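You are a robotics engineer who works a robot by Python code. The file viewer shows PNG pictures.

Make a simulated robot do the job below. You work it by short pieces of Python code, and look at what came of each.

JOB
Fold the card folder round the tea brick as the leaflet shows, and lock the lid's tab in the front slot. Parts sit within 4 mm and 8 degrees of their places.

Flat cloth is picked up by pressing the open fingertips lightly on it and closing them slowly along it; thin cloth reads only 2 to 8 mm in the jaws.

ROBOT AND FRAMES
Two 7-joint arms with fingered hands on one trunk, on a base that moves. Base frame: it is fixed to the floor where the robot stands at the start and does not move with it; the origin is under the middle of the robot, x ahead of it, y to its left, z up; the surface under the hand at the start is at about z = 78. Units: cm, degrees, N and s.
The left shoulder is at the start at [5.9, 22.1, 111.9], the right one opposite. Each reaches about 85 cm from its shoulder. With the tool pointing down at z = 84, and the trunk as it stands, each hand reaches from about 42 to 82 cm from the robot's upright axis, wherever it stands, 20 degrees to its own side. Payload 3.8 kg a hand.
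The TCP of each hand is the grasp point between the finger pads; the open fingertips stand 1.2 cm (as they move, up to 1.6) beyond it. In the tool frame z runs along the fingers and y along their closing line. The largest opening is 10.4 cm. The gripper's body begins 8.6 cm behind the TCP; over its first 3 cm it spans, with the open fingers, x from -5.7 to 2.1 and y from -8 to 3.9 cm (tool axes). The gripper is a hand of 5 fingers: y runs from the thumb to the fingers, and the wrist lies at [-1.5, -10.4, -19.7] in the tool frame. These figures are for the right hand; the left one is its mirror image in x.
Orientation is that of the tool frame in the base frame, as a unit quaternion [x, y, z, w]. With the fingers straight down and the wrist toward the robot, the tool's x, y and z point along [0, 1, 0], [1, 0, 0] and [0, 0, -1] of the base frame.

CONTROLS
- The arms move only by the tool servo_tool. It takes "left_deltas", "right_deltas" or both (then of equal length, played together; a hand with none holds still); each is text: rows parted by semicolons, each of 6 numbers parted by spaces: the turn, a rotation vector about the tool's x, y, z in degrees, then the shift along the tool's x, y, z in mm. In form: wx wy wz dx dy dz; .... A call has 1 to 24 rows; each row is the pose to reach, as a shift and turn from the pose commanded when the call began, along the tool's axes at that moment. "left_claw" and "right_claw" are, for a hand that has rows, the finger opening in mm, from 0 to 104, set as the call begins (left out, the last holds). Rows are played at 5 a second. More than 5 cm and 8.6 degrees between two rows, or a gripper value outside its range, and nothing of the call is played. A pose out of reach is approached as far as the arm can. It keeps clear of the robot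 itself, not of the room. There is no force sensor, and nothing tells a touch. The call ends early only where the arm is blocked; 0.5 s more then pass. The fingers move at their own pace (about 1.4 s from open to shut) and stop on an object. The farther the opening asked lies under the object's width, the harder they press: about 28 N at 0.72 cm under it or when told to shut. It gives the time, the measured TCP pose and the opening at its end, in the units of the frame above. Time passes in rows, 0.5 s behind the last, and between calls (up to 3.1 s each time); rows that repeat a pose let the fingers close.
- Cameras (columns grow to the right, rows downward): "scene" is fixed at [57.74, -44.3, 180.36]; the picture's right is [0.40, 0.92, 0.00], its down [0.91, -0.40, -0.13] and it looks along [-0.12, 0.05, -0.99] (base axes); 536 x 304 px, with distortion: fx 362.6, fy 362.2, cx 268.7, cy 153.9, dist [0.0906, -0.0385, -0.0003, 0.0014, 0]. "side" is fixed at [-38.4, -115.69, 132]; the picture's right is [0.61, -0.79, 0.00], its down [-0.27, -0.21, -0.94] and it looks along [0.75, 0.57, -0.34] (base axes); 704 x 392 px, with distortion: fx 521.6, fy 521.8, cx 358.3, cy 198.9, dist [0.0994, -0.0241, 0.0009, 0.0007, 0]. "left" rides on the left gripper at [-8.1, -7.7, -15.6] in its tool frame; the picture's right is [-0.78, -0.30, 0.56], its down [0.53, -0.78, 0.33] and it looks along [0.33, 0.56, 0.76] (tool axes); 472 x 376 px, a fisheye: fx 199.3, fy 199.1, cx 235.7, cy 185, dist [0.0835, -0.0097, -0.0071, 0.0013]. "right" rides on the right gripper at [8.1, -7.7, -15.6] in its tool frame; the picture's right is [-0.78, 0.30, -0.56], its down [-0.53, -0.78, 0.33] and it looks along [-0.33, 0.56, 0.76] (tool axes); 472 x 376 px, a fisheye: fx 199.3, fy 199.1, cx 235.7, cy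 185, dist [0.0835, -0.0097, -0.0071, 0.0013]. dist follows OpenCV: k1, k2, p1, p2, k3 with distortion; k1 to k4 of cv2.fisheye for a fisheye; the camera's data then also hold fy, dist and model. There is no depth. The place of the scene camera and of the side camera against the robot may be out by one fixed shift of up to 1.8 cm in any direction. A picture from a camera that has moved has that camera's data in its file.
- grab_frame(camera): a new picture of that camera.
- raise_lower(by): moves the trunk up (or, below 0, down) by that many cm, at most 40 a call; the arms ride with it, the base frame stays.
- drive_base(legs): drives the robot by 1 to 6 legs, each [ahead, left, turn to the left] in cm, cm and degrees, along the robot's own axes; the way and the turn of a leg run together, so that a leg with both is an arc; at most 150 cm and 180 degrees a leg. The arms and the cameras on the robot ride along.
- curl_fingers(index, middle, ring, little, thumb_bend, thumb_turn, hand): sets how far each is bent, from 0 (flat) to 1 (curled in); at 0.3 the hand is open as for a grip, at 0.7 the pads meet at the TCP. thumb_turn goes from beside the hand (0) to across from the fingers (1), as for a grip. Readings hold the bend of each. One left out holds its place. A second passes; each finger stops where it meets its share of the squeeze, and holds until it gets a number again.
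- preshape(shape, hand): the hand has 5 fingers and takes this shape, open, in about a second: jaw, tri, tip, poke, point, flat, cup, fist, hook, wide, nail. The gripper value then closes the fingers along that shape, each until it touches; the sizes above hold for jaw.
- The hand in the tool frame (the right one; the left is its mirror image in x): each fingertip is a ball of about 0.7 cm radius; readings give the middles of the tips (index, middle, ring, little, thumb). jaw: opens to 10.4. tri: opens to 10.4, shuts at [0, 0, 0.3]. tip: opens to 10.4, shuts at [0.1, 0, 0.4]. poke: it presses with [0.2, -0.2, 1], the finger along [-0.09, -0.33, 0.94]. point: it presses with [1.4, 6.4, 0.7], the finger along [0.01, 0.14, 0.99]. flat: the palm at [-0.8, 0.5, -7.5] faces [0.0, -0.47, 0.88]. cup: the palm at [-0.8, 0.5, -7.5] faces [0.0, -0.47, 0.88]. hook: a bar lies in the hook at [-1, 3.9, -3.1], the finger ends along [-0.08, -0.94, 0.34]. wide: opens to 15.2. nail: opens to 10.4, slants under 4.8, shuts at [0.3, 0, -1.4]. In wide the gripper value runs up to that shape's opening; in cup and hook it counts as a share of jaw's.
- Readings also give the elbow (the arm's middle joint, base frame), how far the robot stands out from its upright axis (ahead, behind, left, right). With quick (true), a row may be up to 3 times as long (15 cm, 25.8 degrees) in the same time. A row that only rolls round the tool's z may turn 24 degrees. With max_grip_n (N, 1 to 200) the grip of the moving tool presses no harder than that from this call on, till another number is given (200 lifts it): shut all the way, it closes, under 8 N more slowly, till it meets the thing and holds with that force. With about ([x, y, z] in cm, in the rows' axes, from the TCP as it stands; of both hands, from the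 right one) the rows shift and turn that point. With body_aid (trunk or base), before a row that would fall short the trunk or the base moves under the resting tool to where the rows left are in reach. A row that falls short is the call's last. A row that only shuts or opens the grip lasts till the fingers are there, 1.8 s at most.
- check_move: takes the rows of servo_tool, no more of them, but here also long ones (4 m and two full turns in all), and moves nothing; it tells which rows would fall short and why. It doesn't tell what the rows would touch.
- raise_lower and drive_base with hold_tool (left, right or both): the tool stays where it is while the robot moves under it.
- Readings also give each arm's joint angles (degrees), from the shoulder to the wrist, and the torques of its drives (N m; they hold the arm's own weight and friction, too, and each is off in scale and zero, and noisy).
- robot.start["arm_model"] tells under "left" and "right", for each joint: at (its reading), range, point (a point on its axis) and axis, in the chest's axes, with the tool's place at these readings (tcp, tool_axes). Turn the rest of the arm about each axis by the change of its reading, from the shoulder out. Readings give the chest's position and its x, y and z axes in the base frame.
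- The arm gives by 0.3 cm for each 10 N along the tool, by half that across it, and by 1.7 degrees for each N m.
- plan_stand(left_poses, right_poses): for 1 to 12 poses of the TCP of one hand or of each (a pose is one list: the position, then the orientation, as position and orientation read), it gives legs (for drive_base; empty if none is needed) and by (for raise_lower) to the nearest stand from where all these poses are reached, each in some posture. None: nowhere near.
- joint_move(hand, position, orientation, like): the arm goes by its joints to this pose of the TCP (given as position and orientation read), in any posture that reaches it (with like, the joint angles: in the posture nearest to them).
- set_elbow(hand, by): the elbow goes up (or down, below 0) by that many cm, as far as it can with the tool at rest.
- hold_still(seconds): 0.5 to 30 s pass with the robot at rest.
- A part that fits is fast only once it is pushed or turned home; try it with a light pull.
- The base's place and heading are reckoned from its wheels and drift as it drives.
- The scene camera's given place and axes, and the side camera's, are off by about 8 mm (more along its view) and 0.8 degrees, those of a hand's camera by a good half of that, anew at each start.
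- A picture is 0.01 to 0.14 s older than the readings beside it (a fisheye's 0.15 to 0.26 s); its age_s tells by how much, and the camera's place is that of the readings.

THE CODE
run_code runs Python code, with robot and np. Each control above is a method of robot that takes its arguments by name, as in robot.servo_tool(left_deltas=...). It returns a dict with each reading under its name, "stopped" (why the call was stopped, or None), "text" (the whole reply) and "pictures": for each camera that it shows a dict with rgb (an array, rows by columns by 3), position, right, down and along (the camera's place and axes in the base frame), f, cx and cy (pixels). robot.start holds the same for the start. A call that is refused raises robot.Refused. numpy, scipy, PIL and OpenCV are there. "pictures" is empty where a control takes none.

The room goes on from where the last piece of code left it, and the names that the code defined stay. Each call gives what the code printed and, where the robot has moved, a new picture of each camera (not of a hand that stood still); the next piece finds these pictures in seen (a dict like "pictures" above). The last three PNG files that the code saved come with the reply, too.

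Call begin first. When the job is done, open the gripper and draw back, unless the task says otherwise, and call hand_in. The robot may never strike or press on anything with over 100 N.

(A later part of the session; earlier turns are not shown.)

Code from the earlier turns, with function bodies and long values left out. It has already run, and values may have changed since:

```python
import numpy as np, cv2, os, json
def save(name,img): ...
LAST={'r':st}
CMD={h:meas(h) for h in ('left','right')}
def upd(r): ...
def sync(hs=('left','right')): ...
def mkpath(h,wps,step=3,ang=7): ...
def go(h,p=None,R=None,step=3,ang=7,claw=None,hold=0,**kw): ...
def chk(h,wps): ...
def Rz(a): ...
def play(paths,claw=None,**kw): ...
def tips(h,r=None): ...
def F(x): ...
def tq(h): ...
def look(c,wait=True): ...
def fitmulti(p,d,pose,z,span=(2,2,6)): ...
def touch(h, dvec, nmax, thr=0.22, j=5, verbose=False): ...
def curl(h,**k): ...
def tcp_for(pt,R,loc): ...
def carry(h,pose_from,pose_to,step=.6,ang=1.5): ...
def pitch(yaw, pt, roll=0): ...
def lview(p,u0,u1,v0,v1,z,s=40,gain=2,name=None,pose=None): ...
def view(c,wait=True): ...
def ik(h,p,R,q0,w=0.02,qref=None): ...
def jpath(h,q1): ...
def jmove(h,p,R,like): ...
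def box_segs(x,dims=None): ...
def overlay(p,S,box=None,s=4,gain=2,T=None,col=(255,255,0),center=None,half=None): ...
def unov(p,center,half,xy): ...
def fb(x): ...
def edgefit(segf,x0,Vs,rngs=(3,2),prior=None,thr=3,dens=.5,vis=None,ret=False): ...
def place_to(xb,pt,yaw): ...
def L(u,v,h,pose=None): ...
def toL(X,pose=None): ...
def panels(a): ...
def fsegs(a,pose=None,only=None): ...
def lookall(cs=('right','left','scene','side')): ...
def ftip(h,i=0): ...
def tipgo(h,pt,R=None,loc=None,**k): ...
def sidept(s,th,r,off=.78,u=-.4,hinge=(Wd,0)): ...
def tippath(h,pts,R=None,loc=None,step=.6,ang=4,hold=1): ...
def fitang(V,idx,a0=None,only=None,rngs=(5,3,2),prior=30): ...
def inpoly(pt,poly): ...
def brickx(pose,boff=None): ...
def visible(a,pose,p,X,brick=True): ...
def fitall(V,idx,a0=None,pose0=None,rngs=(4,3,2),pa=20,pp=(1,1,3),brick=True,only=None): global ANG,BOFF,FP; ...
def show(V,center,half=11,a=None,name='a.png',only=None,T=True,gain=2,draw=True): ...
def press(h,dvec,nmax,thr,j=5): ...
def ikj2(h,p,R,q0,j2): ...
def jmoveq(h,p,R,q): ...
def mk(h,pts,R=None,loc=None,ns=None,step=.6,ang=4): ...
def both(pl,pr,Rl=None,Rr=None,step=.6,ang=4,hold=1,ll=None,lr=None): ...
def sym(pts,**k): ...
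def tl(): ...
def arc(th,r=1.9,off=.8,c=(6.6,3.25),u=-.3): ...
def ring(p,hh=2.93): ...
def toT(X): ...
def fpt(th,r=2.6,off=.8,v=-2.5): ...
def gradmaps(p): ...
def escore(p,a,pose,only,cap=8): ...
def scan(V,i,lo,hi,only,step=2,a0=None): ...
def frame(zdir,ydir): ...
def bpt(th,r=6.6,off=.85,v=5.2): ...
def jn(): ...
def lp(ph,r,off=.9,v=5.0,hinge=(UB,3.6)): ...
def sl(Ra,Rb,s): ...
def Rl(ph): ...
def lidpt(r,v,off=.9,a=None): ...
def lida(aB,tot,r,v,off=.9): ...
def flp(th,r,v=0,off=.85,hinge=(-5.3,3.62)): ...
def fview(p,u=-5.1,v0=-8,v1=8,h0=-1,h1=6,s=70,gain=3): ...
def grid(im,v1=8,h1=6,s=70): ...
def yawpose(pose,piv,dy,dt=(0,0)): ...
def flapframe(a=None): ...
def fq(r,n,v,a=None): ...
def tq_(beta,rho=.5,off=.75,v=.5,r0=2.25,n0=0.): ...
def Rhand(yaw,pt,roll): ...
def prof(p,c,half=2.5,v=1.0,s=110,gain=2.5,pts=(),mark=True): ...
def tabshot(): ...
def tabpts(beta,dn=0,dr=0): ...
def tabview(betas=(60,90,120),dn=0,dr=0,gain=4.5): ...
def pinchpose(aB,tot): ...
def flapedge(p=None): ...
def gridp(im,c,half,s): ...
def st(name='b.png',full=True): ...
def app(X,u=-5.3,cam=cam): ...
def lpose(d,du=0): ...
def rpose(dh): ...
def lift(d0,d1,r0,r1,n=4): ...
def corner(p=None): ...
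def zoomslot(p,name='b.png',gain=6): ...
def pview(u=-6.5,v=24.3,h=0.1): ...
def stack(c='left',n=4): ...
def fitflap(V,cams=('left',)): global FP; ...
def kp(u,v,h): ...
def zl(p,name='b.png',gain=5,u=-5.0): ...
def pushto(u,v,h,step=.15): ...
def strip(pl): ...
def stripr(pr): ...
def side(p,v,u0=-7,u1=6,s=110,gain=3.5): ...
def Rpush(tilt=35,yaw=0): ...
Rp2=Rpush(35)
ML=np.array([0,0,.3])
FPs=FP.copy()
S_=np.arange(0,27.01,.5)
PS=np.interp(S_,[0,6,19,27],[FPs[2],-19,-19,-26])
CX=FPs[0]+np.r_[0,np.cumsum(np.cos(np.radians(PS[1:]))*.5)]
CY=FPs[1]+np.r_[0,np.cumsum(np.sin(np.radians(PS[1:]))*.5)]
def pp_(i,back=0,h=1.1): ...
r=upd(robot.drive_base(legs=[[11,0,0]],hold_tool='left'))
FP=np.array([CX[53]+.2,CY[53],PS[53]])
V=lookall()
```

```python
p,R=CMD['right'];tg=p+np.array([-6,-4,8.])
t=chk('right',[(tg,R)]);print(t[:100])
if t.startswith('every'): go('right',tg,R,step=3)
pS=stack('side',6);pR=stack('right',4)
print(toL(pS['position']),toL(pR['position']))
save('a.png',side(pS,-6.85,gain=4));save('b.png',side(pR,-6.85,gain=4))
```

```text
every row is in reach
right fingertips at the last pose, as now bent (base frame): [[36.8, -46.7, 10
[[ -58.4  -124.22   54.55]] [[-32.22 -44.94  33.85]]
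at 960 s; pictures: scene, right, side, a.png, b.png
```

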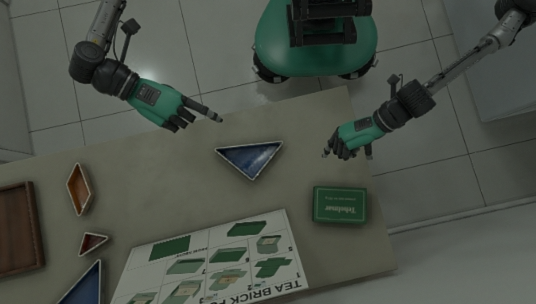

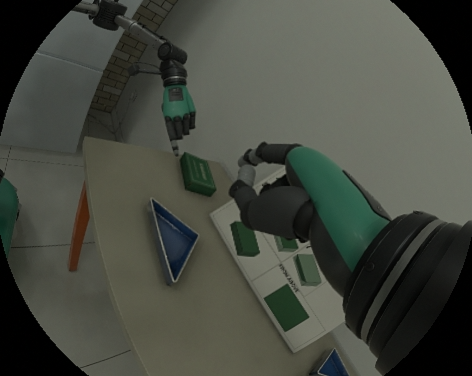

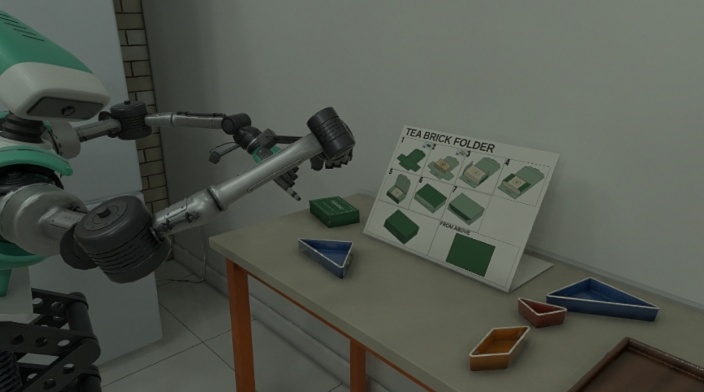

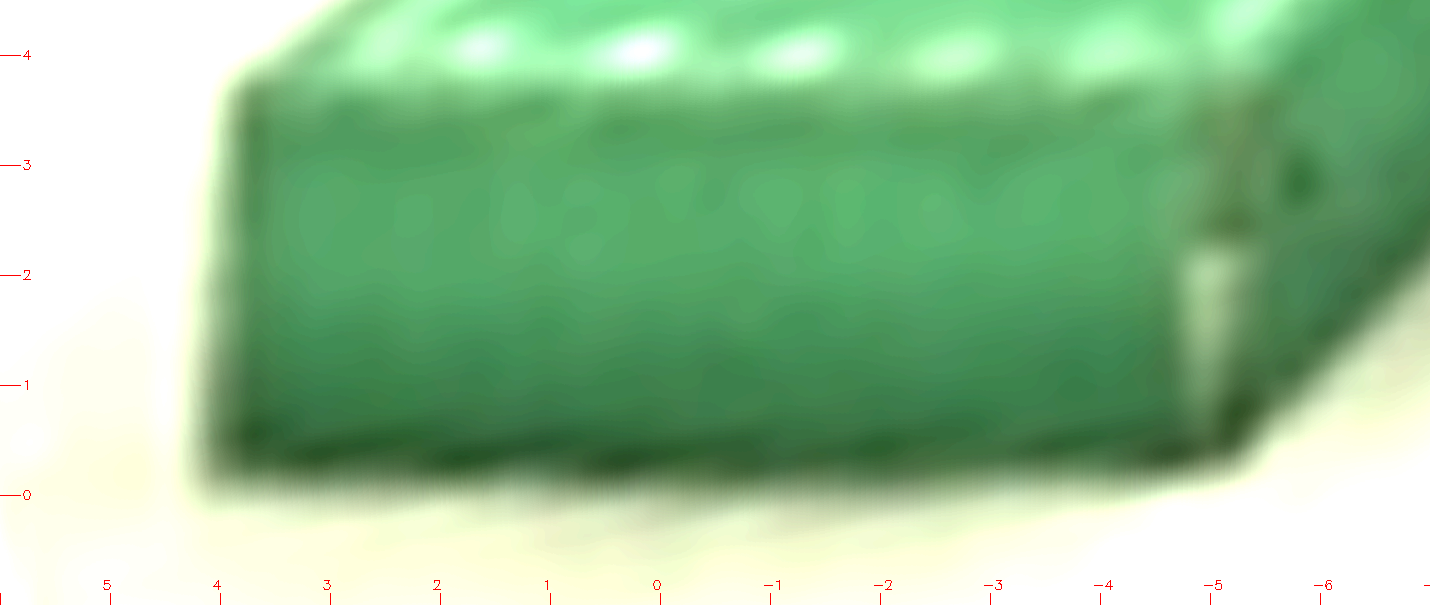

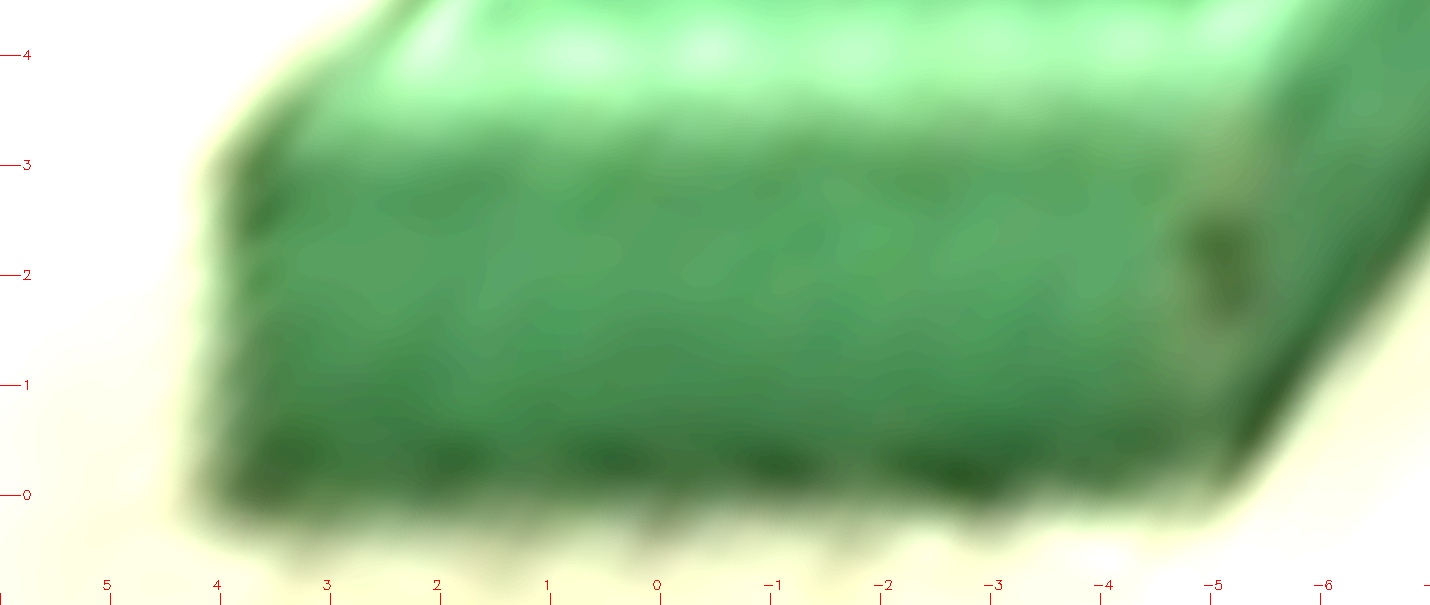

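```python
upd(robot.preshape(shape='poke',hand='left'))
R0_=CMD['left'][1];ok=None
for (u,v,h,yaw,pt) in ((1,15,5,-35,60),(0,15,5,-30,60),(-2,15,5,-30,55),(-4,15,5,-30,55),(-6,14,5,-30,55)):
    Rk2=pitch(FP[2]+yaw,pt);tg=L(u,v,h)
    wps=[(L(-10,10,10),sl(R0_,Rk2,.5)),(L(-8,14,7),Rk2),(tg,Rk2)]
    t=chk('left',wps);print((u,v,h,yaw,pt),toL(tg+Rk2@np.array([-8.1,-7.7,-15.6])).round(1),t[:120])
    if t.startswith('every'): ok=wps;break
if ok:
    play({'left':mkpath('left',ok,3,6)+[ok[-1]]})
    pA=stack('left',5);print(toL(pA['position']))
    FPk=FP.copy();ANG=np.array([89,90,89,90,88,91,89,91.]);fitall({'left':pA},[7],brick=False,rngs=(5,3,2),pa=.5)
    eu=Rz(FP[2])@np.array([1.,0,0]);ev=Rz(FP[2])@np.array([0,1.,0])
    save('b.png',side(pA,6.85,gain=2.4));save('a.png',grid(fview(pA,u=-4.95,v0=-8,v1=8,h0=-1,h1=4.5,s=90,gain=3),v1=8,h1=4.5,s=90))
    show({'left':pA},L(-2,3,2),half=9,name='c.png',draw=False)
```

```text
(1, 15, 5, -35, 60) [[-17.9  18.3   6.1]] every row is in reach
left fingertips at the last pose, as now bent (base frame): [[72.3, -14.5, 83.3], [70.9, -9.9, 85.
[[-17.31  17.92   6.5 ]]
n [125] med 0.4
angles {'aL': 89.0, 'bL': 90.0, 'aR': 89.0, 'bR': 90.0, 'aF': 88.0, 'aB': 91.0, 'aLid': 89.0, 'aT': 91.1} pose [ 64.86 -26.93 -28.8 ] brick [-0.08 -0.09 -0.58]
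at 967 s; pictures: scene, left, side, b.png, a.png, c.png
```

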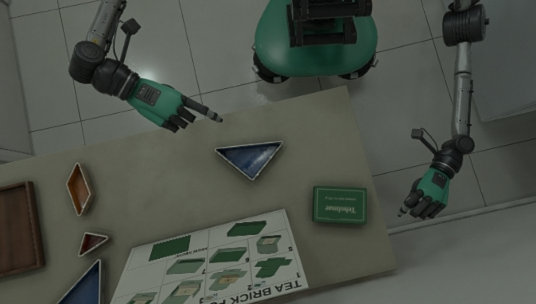

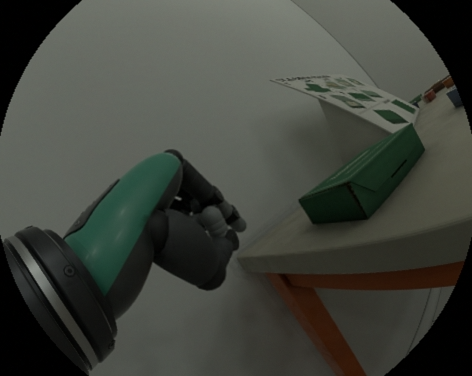

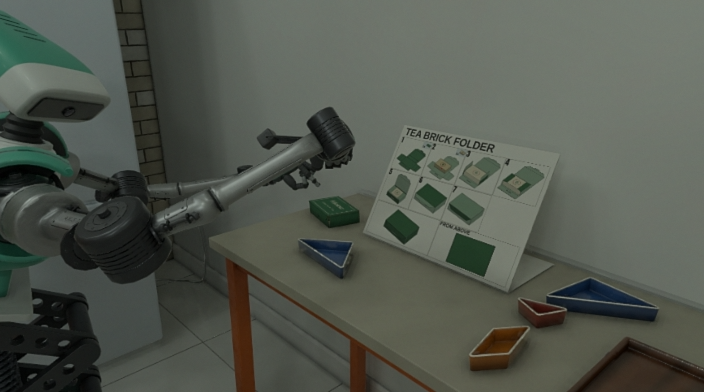

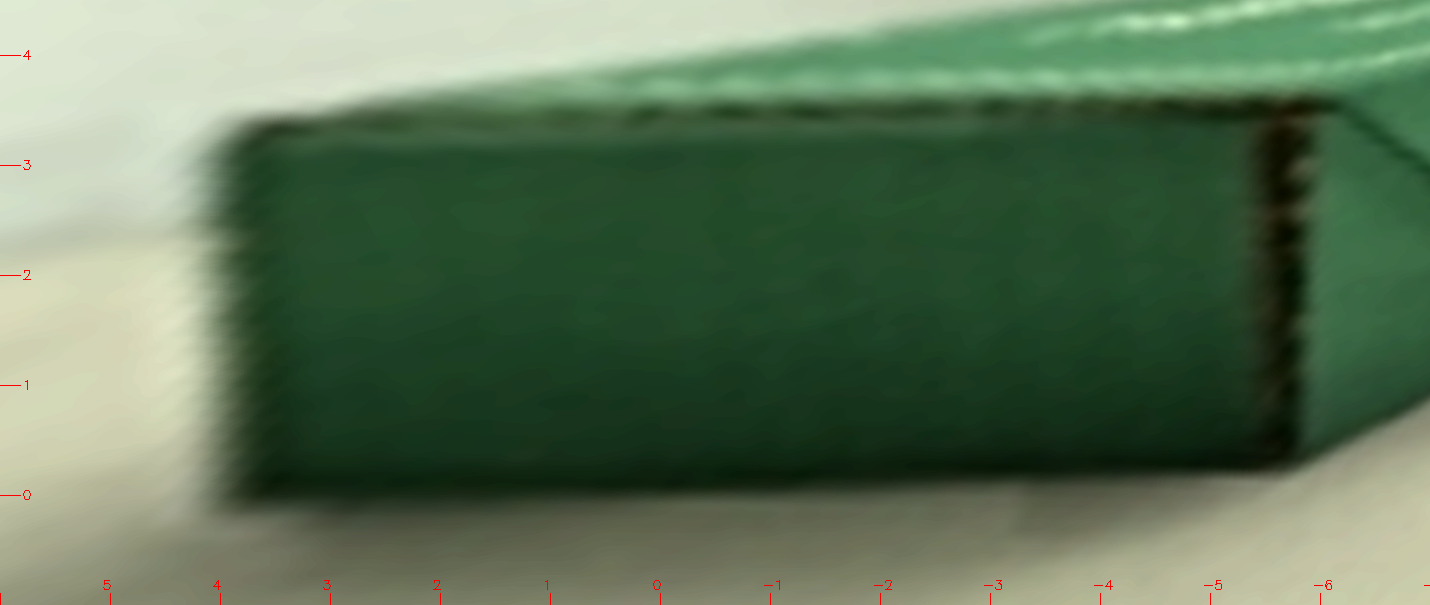

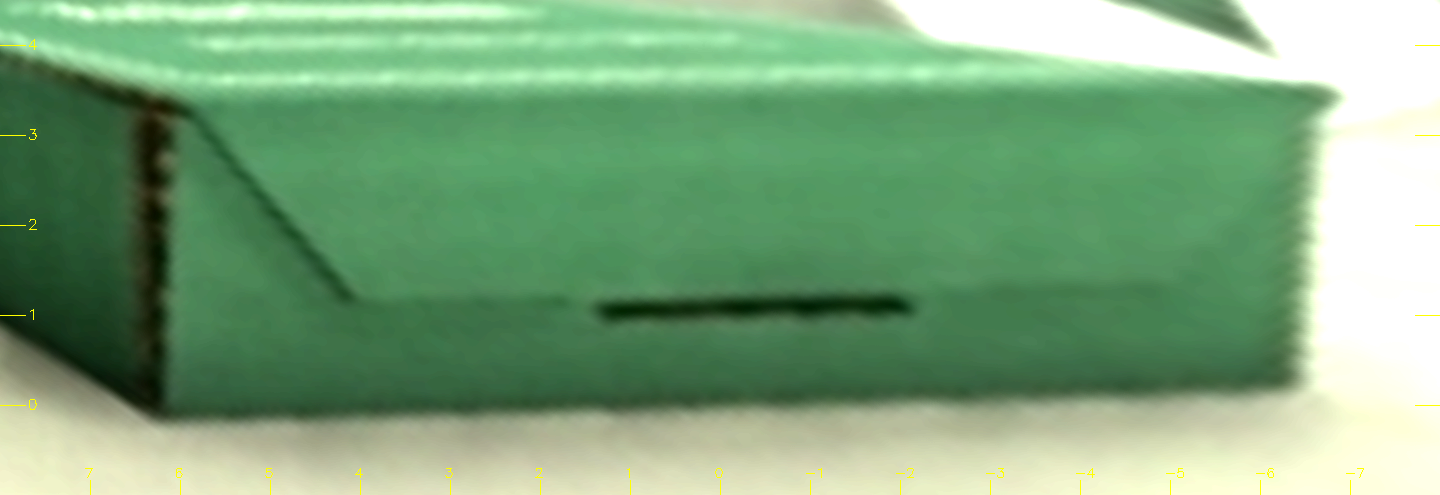

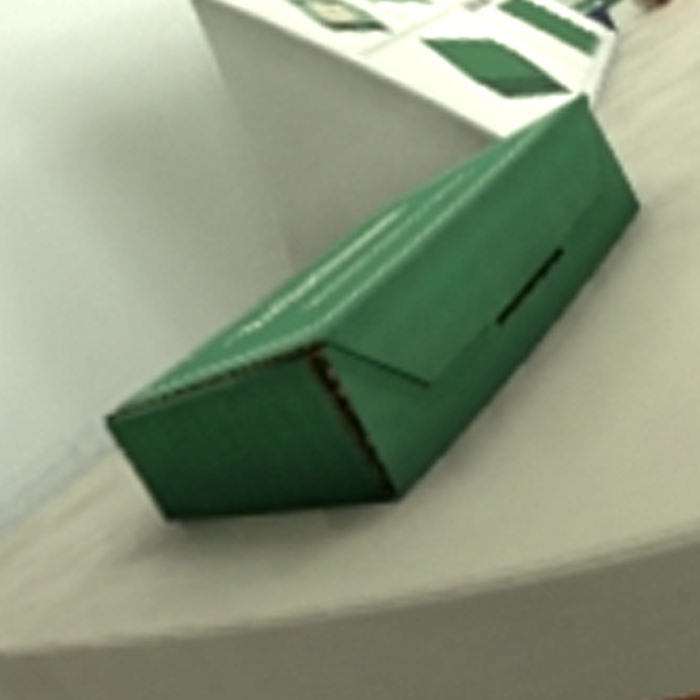

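```python
upd(robot.hold_still(seconds=30))
pB=stack('left',5)
a=grid(fview(pA,u=-4.95,v0=-8,v1=8,h0=-1,h1=4.5,s=80,gain=3),v1=8,h1=4.5,s=80)
pB2=dict(pA);pB2['rgb']=pB['rgb']
b=grid(fview(pB2,u=-4.95,v0=-8,v1=8,h0=-1,h1=4.5,s=80,gain=3),v1=8,h1=4.5,s=80)
save('b.png',np.vstack([a,b]))
p,R=CMD['left'];tg=p+np.array([-20,12,14.])
t=chk('left',[(p+np.array([-3,3,8.]),R),(tg,R)]);print(t[:100])
if t.startswith('every'): play({'left':mkpath('left',[(p+np.array([-3,3,8.]),R),(tg,R)],3,6)})
upd(robot.preshape(shape='jaw',hand='left'));upd(robot.preshape(shape='jaw',hand='right'))
play({'left':[CMD['left']]*4,'right':[CMD['right']]*4},claw={'left':100,'right':100})
r=upd(robot.drive_base(legs=[[-10,0,0]]));sync();print(r['stopped'])
V=lookall();print(tips('left').round(1),tips('right').round(1),LAST['r']['left_opening'],LAST['r']['right_opening'])
a=np.clip(robot.start['pictures']['scene']['rgb']*2.0,0,255).astype(np.uint8);b=np.clip(V['scene']['rgb']*2.0,0,255).astype(np.uint8)
save('a.png',cv2.resize(np.vstack([a,b]),None,fx=2,fy=2,interpolation=cv2.INTER_CUBIC))
```

```text
every row is in reach
left fingertips at the last pose, as now bent (base frame): [[52.2, -2.2, 97.1
None
[[ 43.7  -1.3 101.8]
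 [ 45.2  -0.7 102.1]
 [ 46.4   0.4 102.4]
 [ 46.9   2.7 103.2]
 [ 41.3   4.1  92.2]] [[ 27.1 -44.1 104.1]
 [ 28.1 -45.3 104. ]
 [ 29.2 -46.7 104.3]
 [ 29.5 -48.5 105.8]
 [ 19.7 -51.1  98.9]] 9.77 9.69
at 1005 s; pictures: scene, right, left, side, b.png, a.png
```

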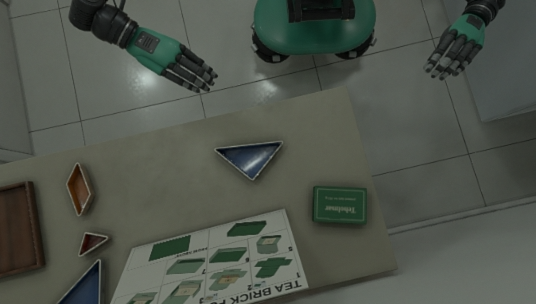

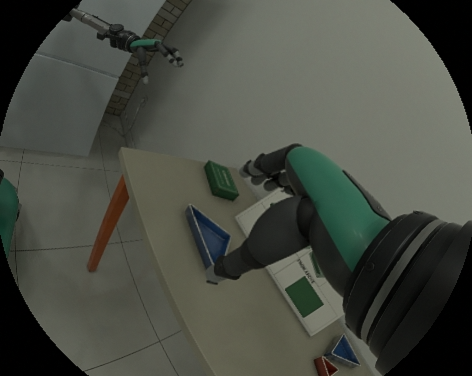

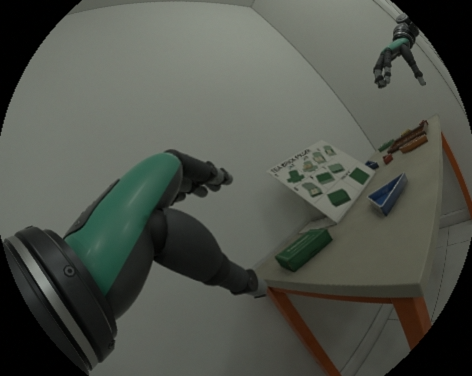

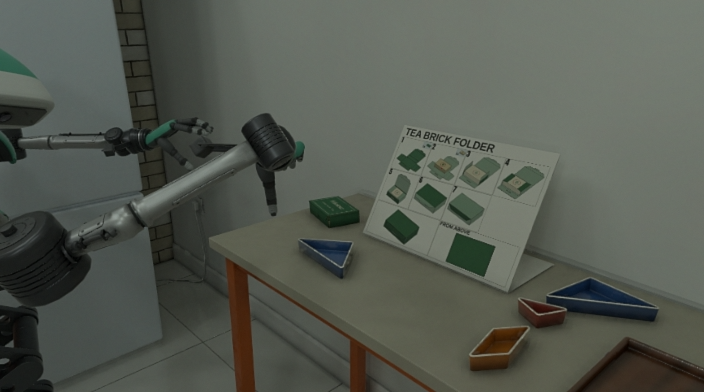

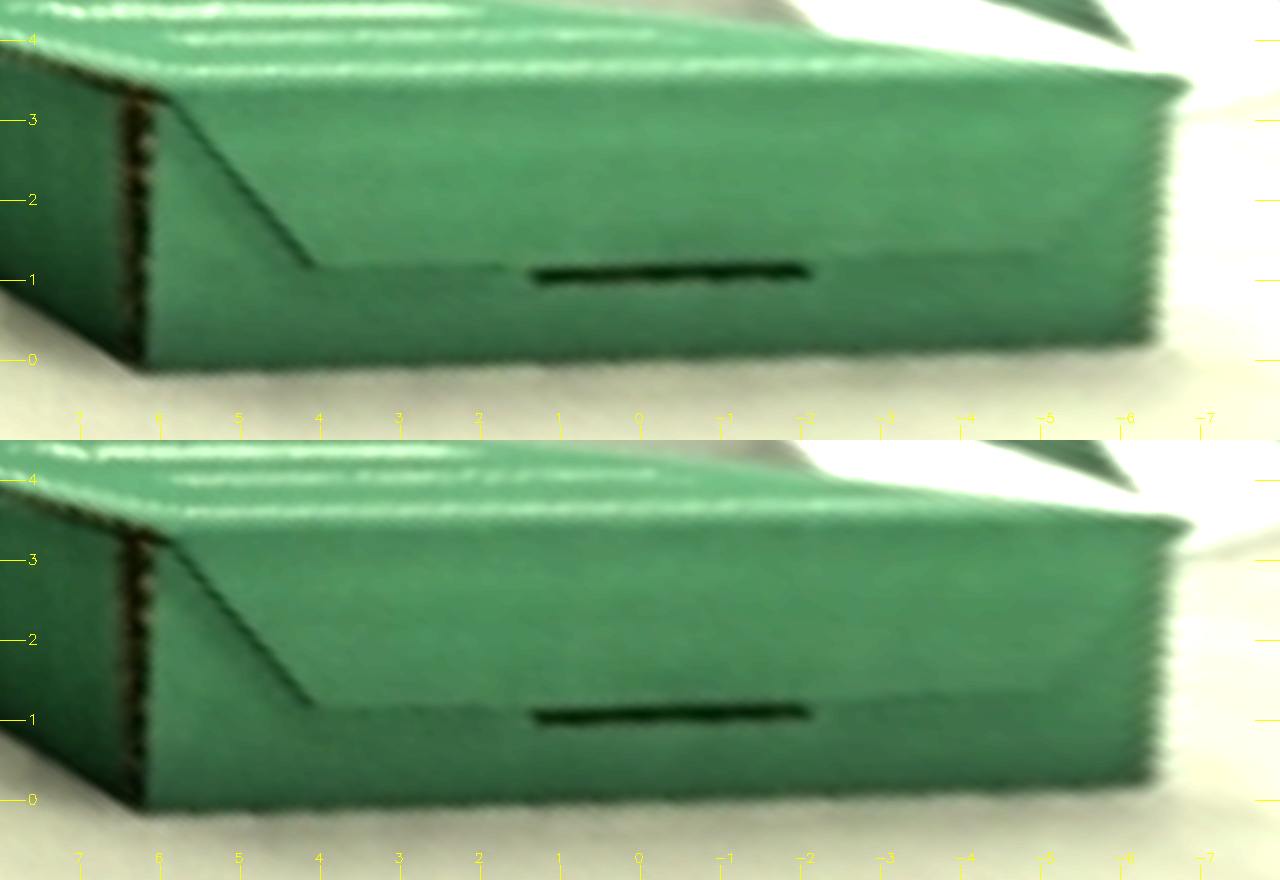

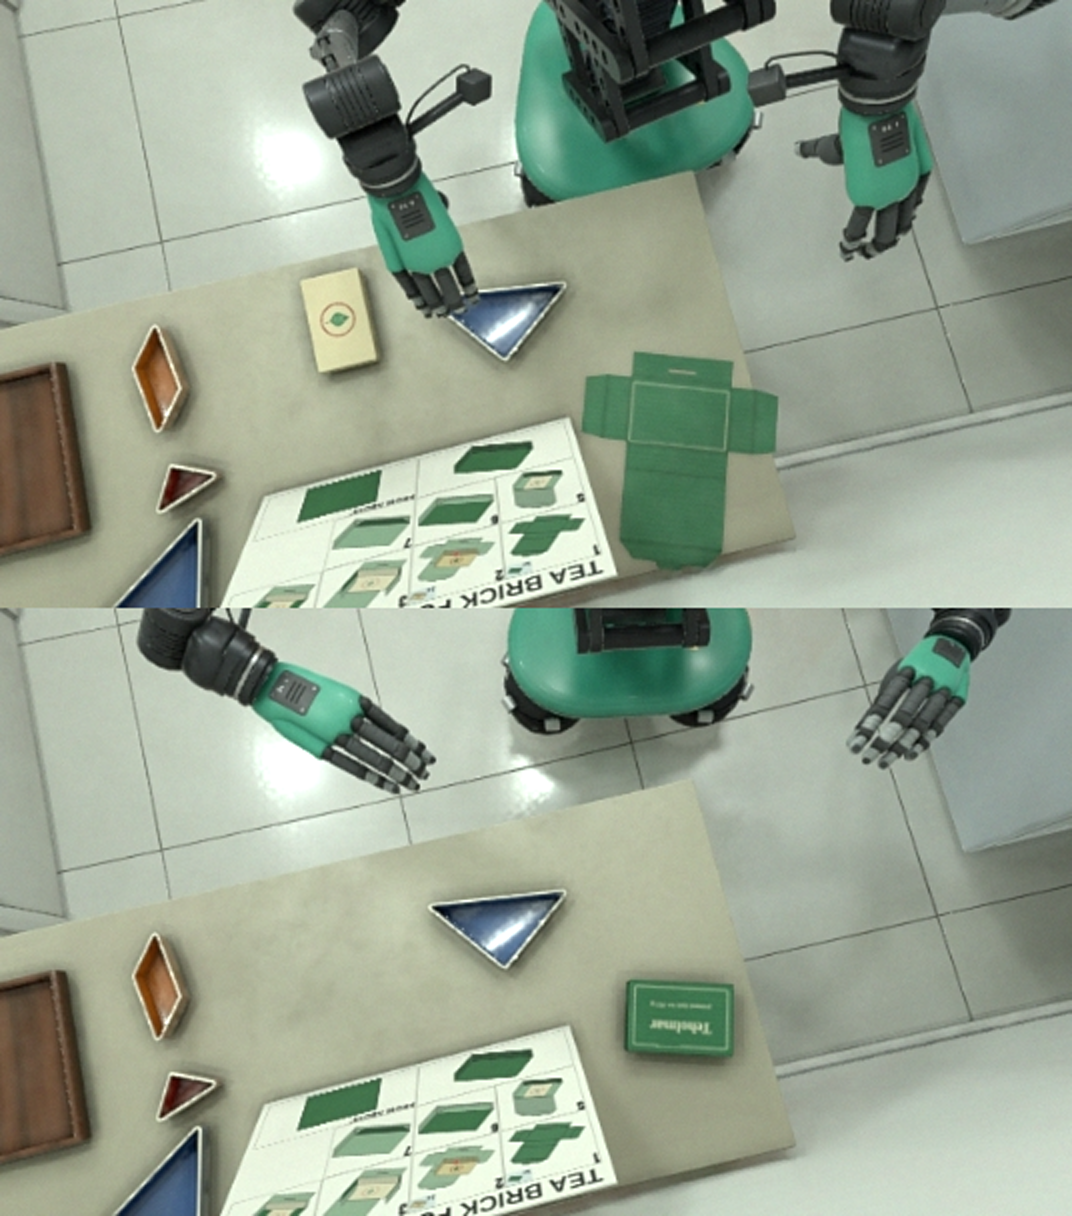

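Request:
hand_in()

```text
Handed in.
```

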